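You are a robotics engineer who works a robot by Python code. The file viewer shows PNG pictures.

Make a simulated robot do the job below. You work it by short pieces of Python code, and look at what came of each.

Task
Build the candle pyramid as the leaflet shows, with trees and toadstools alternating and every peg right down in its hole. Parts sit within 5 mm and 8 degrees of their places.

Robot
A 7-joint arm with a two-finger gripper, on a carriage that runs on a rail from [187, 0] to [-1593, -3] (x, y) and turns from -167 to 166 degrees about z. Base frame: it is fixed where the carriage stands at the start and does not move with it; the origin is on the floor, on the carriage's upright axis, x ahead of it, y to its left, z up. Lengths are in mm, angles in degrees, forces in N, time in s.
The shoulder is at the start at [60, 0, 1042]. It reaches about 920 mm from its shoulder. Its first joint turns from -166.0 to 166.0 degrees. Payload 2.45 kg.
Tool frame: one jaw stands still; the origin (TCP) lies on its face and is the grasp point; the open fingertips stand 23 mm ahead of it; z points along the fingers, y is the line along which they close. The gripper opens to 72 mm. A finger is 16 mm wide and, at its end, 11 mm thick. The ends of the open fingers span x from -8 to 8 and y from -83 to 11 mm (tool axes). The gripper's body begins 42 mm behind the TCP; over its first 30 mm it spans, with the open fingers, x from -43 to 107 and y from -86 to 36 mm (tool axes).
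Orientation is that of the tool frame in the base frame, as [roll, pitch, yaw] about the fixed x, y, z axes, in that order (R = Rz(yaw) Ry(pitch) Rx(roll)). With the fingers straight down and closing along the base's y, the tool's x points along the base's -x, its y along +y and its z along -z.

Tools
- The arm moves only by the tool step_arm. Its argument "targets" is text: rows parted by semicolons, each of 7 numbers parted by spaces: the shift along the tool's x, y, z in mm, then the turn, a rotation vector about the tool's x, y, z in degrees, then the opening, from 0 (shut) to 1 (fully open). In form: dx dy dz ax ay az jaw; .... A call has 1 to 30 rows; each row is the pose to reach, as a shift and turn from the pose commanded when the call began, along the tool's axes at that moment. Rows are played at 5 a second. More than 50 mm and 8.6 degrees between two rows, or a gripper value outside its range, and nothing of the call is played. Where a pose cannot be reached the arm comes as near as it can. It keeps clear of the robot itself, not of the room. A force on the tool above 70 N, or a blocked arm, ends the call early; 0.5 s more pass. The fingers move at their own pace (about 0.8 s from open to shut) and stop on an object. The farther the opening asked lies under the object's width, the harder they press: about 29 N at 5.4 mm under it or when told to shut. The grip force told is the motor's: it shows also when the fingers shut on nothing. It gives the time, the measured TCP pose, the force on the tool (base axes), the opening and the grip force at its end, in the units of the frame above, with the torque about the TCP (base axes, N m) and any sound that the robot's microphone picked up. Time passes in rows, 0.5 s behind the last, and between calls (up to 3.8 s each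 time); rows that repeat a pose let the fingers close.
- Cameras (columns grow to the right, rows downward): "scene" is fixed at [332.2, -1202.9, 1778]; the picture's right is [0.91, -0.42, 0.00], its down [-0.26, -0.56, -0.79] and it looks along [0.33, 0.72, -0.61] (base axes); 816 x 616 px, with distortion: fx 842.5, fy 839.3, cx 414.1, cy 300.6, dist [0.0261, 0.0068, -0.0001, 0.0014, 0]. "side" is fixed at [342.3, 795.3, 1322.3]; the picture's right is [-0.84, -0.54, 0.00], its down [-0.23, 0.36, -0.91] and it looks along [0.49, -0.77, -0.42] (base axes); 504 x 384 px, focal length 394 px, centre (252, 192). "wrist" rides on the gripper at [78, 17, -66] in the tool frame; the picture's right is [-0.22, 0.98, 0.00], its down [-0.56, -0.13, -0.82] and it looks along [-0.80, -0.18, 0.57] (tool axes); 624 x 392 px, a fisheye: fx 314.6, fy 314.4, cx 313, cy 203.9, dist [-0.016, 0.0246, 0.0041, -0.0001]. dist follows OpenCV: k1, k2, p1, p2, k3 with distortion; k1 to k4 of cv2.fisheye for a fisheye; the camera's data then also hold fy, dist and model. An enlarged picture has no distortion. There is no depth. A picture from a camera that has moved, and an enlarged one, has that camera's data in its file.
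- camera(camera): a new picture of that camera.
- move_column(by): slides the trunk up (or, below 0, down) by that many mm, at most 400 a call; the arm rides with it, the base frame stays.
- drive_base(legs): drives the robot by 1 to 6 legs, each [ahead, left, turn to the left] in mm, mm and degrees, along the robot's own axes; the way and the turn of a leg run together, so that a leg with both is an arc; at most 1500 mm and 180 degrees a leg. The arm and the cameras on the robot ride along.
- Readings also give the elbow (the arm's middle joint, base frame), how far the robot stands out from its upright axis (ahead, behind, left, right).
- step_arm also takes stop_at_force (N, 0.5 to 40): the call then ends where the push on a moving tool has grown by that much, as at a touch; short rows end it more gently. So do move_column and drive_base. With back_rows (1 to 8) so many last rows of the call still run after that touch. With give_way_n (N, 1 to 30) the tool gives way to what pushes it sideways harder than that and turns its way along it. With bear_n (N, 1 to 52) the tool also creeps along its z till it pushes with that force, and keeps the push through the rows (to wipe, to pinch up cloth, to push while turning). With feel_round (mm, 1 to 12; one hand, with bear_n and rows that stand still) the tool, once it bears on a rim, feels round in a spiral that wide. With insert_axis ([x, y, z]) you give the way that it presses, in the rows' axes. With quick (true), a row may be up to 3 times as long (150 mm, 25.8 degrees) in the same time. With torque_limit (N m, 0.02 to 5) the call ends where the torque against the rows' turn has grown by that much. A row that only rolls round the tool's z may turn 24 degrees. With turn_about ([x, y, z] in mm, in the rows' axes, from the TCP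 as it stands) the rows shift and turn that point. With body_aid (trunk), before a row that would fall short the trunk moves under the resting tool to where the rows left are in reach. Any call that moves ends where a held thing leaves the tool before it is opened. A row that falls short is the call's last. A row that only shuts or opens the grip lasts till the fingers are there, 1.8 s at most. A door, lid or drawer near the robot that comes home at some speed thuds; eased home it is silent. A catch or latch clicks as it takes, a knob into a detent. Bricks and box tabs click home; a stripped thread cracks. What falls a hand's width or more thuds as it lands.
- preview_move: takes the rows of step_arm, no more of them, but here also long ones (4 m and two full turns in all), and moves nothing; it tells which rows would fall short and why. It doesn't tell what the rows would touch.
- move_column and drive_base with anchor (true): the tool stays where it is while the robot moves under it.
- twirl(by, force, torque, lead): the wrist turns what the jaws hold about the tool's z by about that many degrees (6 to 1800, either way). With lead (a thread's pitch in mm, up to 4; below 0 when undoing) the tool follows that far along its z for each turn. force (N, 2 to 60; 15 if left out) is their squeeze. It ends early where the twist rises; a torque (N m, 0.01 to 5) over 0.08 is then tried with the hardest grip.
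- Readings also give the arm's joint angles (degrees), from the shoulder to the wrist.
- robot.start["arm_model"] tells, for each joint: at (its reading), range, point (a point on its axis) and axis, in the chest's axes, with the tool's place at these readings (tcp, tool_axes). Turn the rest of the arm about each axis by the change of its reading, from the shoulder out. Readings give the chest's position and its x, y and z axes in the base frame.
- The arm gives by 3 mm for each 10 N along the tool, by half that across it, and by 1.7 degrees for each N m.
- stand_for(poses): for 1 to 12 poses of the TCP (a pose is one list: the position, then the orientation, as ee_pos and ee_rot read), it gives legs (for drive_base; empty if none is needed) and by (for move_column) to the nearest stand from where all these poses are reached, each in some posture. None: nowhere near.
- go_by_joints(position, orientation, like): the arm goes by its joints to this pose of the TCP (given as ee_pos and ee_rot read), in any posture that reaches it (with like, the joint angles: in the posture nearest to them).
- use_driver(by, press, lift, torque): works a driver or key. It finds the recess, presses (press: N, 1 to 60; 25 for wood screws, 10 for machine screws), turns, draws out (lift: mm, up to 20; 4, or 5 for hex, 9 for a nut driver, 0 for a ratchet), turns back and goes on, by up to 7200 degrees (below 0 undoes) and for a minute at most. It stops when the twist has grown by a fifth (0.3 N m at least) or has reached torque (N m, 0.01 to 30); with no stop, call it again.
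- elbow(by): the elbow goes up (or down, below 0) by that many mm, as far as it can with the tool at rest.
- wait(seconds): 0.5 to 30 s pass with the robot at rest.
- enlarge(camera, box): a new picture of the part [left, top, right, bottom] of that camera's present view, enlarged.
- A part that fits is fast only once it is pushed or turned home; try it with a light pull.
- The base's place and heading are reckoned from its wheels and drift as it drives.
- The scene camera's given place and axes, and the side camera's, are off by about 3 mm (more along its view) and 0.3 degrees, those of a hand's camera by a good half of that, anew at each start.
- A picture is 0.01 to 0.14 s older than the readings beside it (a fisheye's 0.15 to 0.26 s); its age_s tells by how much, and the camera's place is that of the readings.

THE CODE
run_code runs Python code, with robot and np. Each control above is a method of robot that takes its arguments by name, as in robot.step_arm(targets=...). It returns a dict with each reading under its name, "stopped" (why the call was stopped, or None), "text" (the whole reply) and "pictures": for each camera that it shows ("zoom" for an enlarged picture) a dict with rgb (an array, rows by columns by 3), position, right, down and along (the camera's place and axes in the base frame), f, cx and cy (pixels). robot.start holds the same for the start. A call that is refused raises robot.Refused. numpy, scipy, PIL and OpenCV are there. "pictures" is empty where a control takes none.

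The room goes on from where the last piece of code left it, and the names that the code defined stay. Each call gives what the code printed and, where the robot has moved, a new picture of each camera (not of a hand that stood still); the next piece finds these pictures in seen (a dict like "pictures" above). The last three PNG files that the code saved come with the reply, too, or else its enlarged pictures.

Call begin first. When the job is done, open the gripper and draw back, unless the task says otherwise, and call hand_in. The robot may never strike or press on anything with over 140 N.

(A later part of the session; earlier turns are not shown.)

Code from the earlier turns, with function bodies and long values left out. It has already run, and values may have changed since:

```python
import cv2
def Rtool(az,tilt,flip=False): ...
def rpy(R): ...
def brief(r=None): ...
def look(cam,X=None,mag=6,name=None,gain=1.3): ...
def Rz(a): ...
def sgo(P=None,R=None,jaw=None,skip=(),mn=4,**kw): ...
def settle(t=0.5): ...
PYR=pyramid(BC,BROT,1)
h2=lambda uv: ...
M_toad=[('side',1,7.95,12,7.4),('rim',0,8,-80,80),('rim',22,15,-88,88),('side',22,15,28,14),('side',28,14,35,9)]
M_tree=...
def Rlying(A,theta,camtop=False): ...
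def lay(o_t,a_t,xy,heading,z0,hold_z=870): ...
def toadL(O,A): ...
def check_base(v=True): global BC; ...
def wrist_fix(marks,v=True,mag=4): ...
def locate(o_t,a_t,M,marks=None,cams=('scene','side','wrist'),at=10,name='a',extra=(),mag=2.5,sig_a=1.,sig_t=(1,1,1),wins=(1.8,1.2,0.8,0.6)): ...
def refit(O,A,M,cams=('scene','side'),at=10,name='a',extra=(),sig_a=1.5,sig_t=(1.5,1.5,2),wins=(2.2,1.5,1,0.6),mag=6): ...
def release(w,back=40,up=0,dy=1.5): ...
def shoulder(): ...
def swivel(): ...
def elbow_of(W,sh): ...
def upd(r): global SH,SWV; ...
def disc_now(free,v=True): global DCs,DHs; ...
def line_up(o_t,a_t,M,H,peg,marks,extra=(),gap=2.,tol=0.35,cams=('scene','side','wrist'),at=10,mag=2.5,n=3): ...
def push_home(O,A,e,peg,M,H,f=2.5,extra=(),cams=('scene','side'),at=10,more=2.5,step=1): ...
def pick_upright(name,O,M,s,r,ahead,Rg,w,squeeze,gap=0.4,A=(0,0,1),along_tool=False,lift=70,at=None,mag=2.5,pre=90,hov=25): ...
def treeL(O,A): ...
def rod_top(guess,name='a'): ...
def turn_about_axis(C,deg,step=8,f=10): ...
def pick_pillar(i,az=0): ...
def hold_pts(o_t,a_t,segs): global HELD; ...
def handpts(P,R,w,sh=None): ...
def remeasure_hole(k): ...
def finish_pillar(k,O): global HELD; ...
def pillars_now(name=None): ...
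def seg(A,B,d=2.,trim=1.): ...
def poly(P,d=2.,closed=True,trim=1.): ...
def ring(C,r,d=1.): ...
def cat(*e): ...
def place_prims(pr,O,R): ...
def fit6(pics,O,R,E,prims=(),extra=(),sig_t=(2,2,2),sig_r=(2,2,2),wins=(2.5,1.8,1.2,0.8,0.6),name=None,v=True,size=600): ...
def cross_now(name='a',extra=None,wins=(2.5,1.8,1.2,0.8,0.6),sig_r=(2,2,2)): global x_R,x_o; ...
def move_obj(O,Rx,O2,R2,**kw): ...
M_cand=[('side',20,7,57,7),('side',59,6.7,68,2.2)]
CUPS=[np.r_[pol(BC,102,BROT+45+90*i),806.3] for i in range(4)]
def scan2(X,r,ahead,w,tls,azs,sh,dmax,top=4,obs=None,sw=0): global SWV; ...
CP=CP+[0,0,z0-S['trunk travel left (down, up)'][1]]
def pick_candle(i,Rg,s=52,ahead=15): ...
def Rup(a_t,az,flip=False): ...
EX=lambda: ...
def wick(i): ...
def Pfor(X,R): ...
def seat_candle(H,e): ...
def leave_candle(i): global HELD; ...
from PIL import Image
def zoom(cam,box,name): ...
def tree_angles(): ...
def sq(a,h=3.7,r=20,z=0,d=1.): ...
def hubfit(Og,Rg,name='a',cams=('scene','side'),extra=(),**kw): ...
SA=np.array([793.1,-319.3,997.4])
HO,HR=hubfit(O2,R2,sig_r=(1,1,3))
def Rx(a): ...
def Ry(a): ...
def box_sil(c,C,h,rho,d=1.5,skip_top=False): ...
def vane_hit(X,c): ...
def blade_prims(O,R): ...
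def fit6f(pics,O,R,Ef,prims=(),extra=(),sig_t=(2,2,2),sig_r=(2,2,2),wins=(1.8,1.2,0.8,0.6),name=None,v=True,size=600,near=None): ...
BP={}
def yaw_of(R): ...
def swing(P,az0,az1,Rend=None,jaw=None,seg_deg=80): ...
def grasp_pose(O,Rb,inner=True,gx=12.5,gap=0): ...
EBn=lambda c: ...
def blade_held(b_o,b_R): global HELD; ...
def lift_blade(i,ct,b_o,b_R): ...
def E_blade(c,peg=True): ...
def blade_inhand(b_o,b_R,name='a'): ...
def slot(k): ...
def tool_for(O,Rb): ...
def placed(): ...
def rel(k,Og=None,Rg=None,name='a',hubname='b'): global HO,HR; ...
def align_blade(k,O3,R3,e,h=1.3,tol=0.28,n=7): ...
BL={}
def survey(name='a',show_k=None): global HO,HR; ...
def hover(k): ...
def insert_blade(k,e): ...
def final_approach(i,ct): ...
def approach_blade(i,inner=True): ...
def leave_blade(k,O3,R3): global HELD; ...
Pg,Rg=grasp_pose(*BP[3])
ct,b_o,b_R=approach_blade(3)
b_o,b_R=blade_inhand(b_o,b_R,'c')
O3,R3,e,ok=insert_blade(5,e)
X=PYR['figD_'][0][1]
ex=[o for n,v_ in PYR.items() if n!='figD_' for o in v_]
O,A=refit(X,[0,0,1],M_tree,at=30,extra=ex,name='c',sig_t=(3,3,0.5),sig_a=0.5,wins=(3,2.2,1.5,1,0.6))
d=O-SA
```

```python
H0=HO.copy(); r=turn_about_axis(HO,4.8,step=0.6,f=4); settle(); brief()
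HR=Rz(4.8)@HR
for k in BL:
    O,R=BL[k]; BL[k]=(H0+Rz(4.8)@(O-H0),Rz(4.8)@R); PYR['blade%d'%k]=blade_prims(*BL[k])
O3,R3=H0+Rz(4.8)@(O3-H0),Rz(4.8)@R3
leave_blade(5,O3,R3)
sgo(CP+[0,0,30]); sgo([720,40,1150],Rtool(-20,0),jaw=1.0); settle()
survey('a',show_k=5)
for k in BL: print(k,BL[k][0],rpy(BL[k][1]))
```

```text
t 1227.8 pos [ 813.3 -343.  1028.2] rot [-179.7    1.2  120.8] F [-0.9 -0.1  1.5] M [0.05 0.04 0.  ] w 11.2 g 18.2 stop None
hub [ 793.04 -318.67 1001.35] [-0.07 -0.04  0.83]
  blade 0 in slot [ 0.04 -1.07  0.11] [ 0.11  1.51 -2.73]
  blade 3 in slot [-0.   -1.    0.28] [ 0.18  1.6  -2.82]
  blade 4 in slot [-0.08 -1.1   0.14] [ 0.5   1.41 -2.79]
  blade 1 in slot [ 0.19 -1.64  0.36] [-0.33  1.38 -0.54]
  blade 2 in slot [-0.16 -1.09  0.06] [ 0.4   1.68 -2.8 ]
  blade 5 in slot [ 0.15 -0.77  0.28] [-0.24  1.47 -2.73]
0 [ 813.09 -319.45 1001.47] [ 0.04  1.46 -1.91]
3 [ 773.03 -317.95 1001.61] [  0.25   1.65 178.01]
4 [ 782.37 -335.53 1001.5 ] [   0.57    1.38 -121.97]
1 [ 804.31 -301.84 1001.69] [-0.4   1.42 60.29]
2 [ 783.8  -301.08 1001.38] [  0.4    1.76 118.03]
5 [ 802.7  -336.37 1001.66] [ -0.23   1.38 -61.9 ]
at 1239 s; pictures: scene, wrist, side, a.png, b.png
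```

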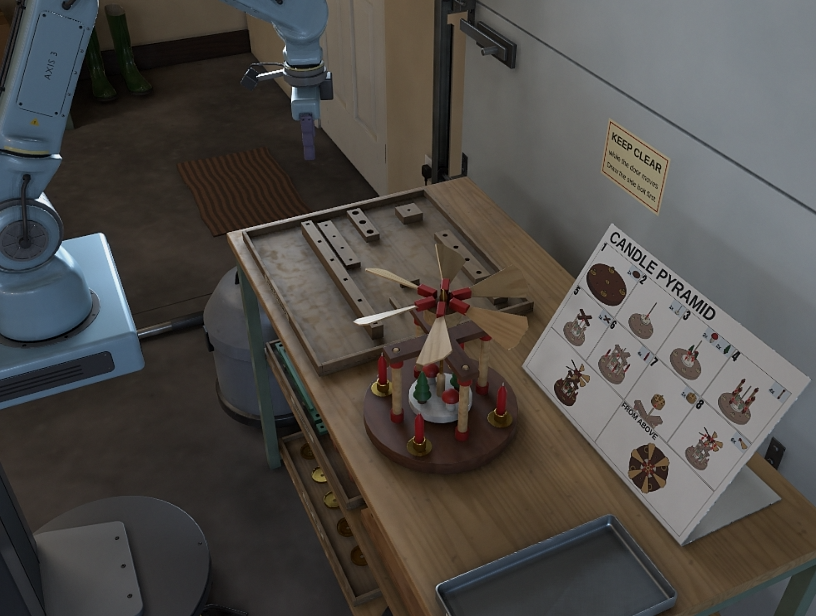

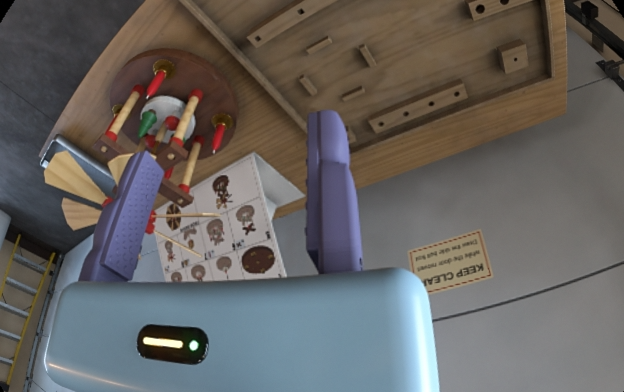

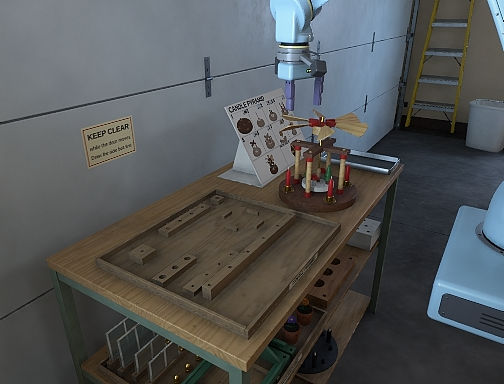

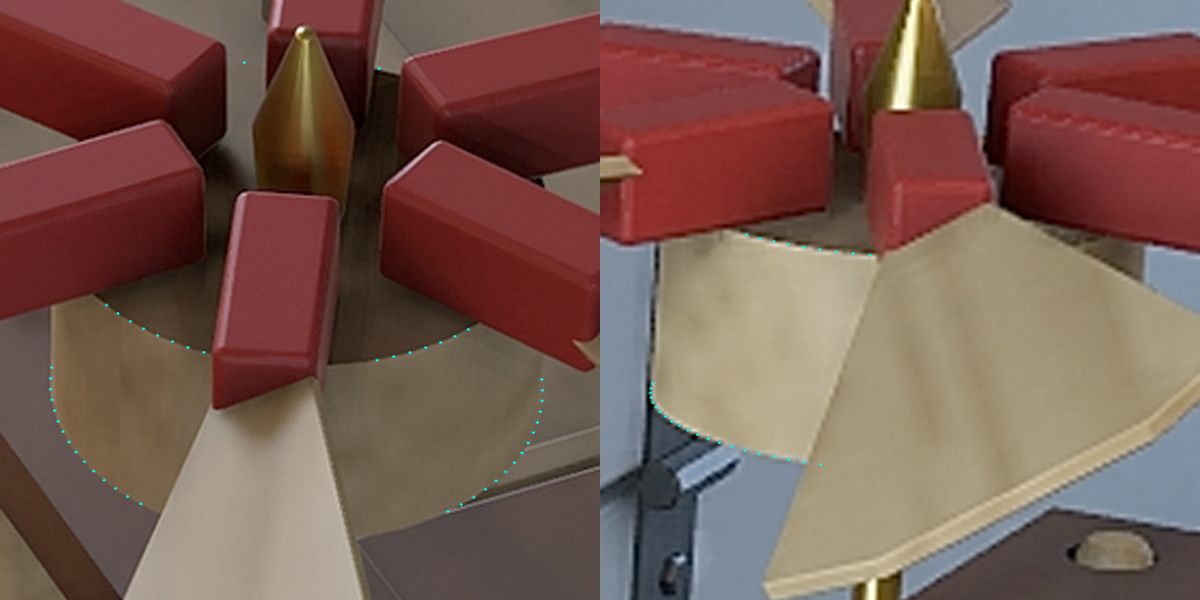

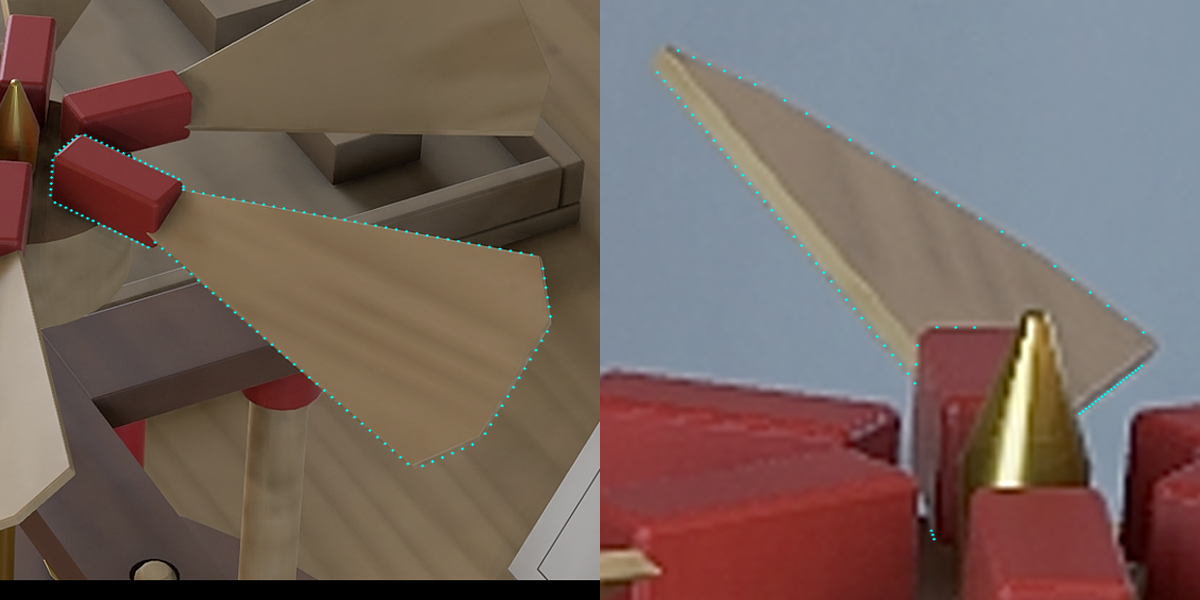

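```python
sgo([640,120,1180],Rtool(0,0)); settle(5)
HR=Rz(-1.9)@np.eye(3)
survey(None)
print([round(float(rpy(BL[k][1])[2]),1) for k in sorted(BL)])
for k in ('figA_','figB_','figC_','figD_'):
    X=PYR[k][0][1]; X=SA+Rz(1.6)@(X-SA); ex=[o for n,v_ in PYR.items() if n!=k for o in v_]
    try:
        O,A=refit(X,[0,0,1],M_tree if k in('figC_','figD_') else M_toad,at=25,extra=ex,name=None,sig_t=(1.5,1.5,1.5),sig_a=1); d=O-SA; print(k,np.degrees(np.arctan2(d[1],d[0])),np.hypot(*d[:2]),O[2])
    except Exception as ex_: print(k,ex_)
for i in range(4):
    ex=[o for n,v_ in PYR.items() if n!='cand%d'%i and not n.startswith('cand') for o in v_]
    O,A=refit(np.r_[CUPS[i][:2],793.5],[0,0,1],M_cand+[('side',71,0.7,76,0.7)],at=45,extra=ex,name=None); print('  candle',i,'foot',O[2]-2.4)
look('scene',[793,-319,900],3,'a'); look('side',[793,-319,900],3.4,'b'); look('scene',[793,-319,830],6,'c')
```

```text
hub [ 793.05 -318.67 1001.34] [-0.05 -0.01 -1.9 ]
  blade 0 in slot [ 0.03 -0.28  0.1 ] [0.09 1.45 0.09]
  blade 3 in slot [ 0.06 -0.16  0.25] [ 0.19  1.64 -0.02]
  blade 4 in slot [-0.04 -0.19  0.15] [ 0.55  1.42 -0.07]
  blade 1 in slot [-0.05 -0.32  0.33] [ 0.11  1.9  -0.06]
  blade 2 in slot [-0.09 -0.17  0.06] [ 0.35  1.72 -0.06]
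  blade 5 in slot [0.19 0.1  0.34] [-0.27  1.45  0.05]
[-1.8, 58.0, 118.0, 178.1, -122.0, -61.9]
fit O [ 791.99 -285.19  811.51] tilt [ 0.44 -0.02] d [-0.12  0.15  0.31] sd [0.17 0.24 0.12 0.41 0.45] n [37, 57] med 0.08
figA_ 91.8630628374927 34.125263048648186 811.5081980793866
fit O [ 794.34 -352.89  811.38] tilt [ 0.13 -0.31] d [0.63 0.44 0.18] sd [0.19 0.3  0.16 0.48 0.43] n [85, 16] med 0.07
figB_ -87.88829918907108 33.611721676549514 811.3831009475578
fit O [ 827.13 -318.32  811.46] tilt [-0.27  0.65] d [0.23 0.22 0.26] sd [0.23 0.34 0.15 0.66 0.54] n [41, 50] med 0.13
figC_ 1.6547759105610251 34.04801060293027 811.4603653794735
fit O [ 759.16 -320.32  811.41] tilt [0.03 0.17] d [-0.05 -0.1   0.21] sd [0.12 0.18 0.07 0.26 0.18] n [187, 147] med 0.13
figD_ -178.27735269856225 33.956044360657195 811.4120196568559
fit O [ 865.65 -246.79  793.51] tilt [-0.07  0.08] d [0.12 0.69 0.01] sd [0.39 0.68 0.44 0.81 0.76] n [11, 66] med 0.2
  candle 0 foot 791.1142292166464
fit O [ 721.61 -246.52  793.75] tilt [-0.05  0.19] d [0.32 0.42 0.25] sd [0.16 0.39 0.29 0.44 0.23] n [66, 66] med 0.12
  candle 1 foot 791.3483865178085
fit O [ 720.56 -391.16  793.45] tilt [-0.03  0.11] d [-0.18  0.03 -0.05] sd [0.17 0.39 0.29 0.46 0.22] n [66, 66] med 0.12
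  candle 2 foot 791.0471910140059
fit O [ 865.04 -391.42  793.5 ] tilt [0.09 0.27] d [ 0.05  0.32 -0.  ] sd [0.33 0.5  0.52 0.8  0.32] n [66, 17] med 0.08
  candle 3 foot 791.0963010328032
at 1246 s; pictures: scene, wrist, side, a.png, b.png, c.png
```

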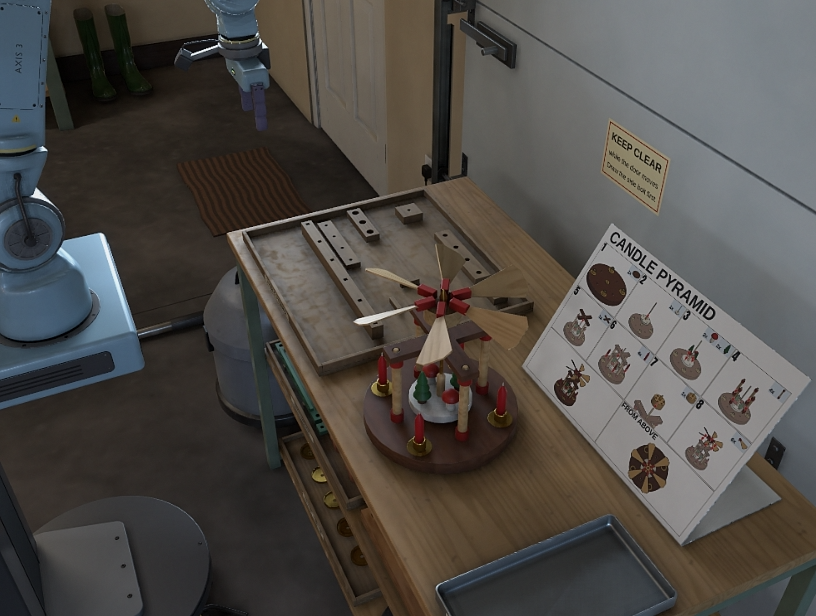

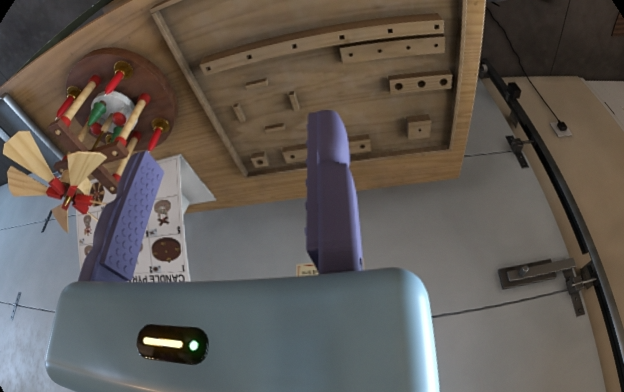

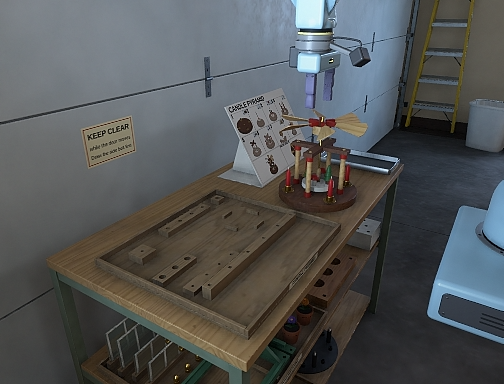

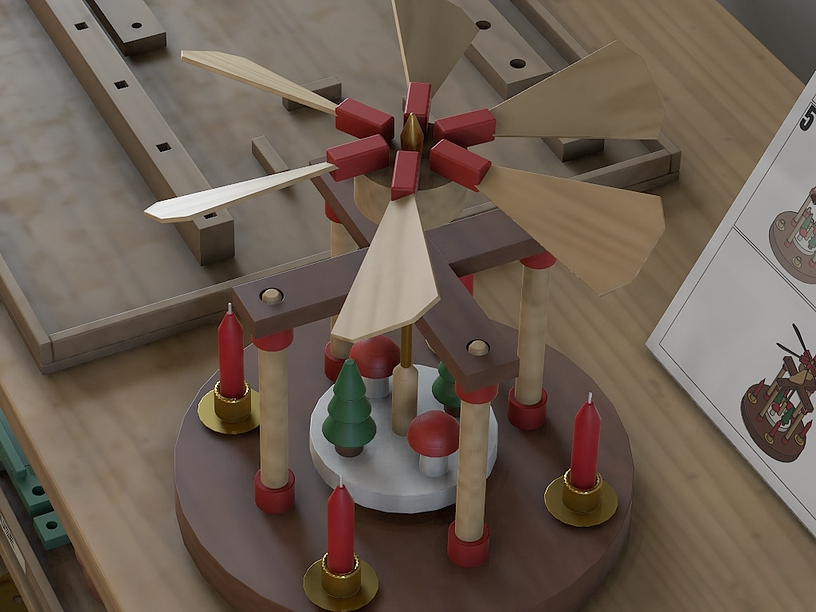

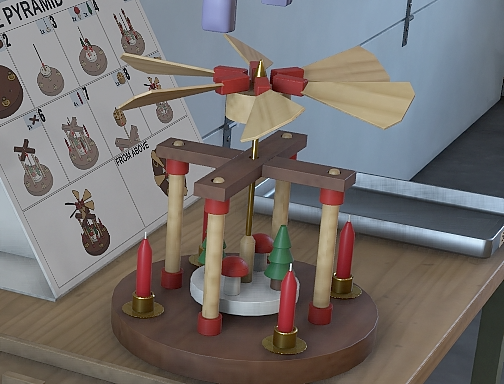

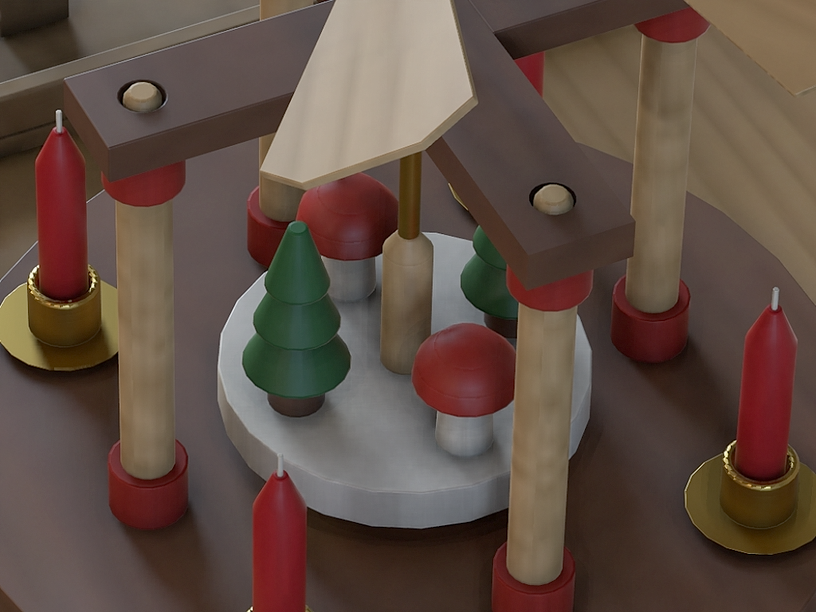

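```python
a=robot.start['pictures']['scene']['rgb']; b=robot.camera(camera='scene')['pictures']['scene']['rgb']
Image.fromarray(np.hstack([a,b])).save('a.png')
d=np.abs(cv2.GaussianBlur(a.astype(float),(0,0),1)-cv2.GaussianBlur(b.astype(float),(0,0),1)).max(2)
Image.fromarray(np.clip(d*4,0,255).astype(np.uint8)).save('b.png'); brief()
```

```text
t 1245.6 pos [ 638.9  116.6 1180. ] rot [-179.9    0.1 -179.9] F [-0.3 -0.9 -0.3] M [ 0.   -0.02  0.  ] w 71.7 g 0.0 stop None
at 1246 s; pictures: a.png, b.png
```

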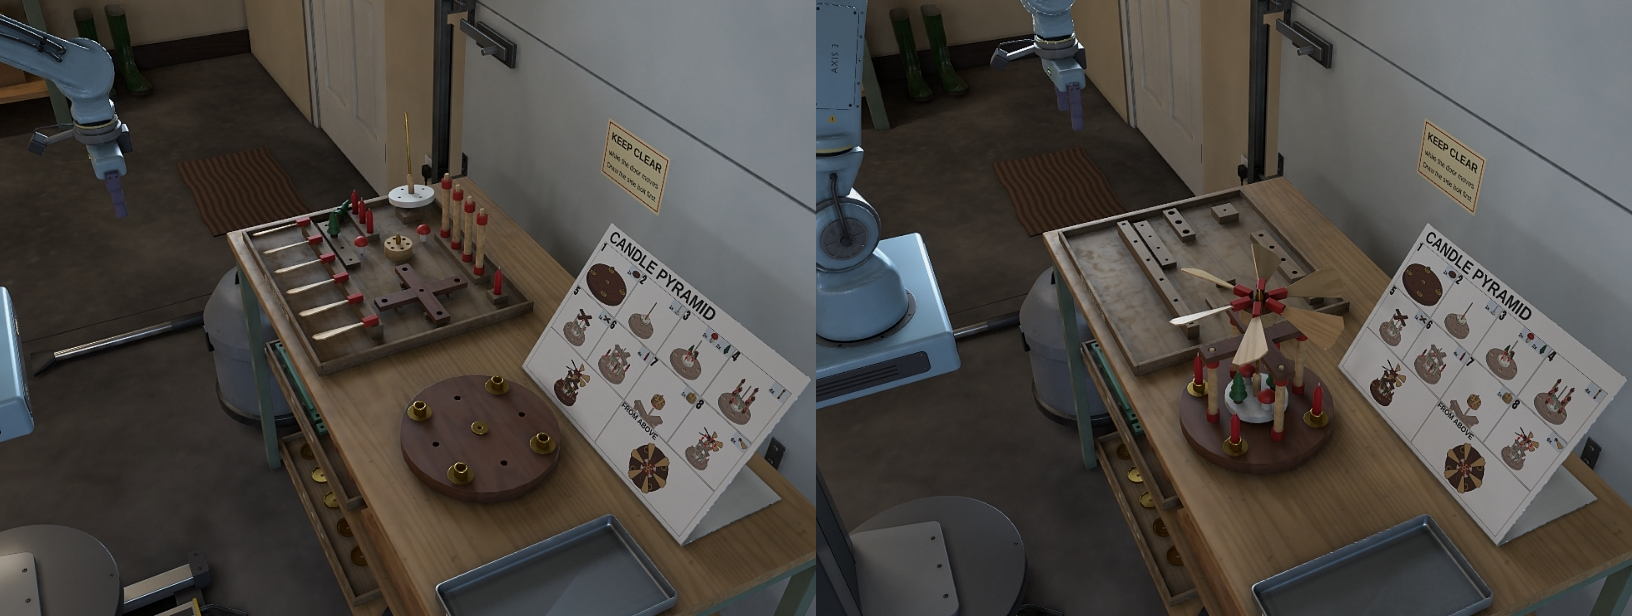

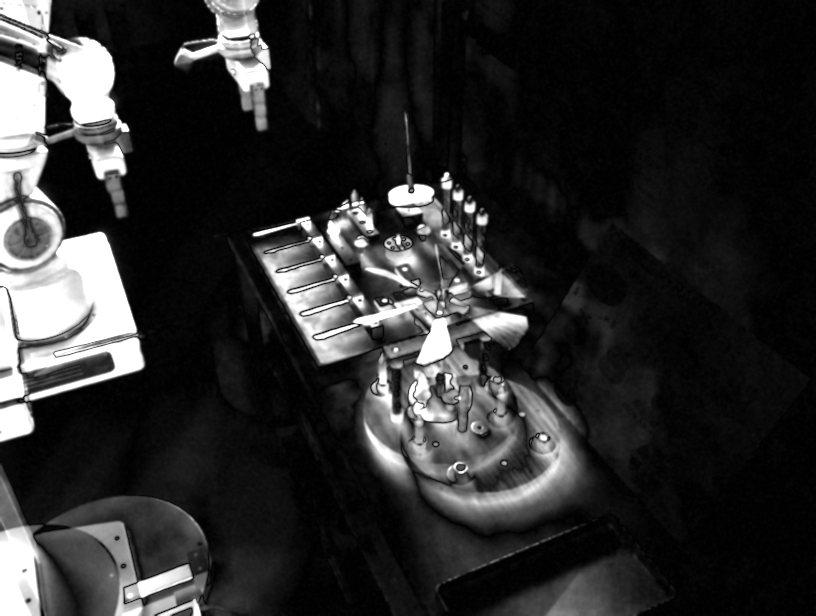

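Request:
hand_in()

```text
Handed in.
```

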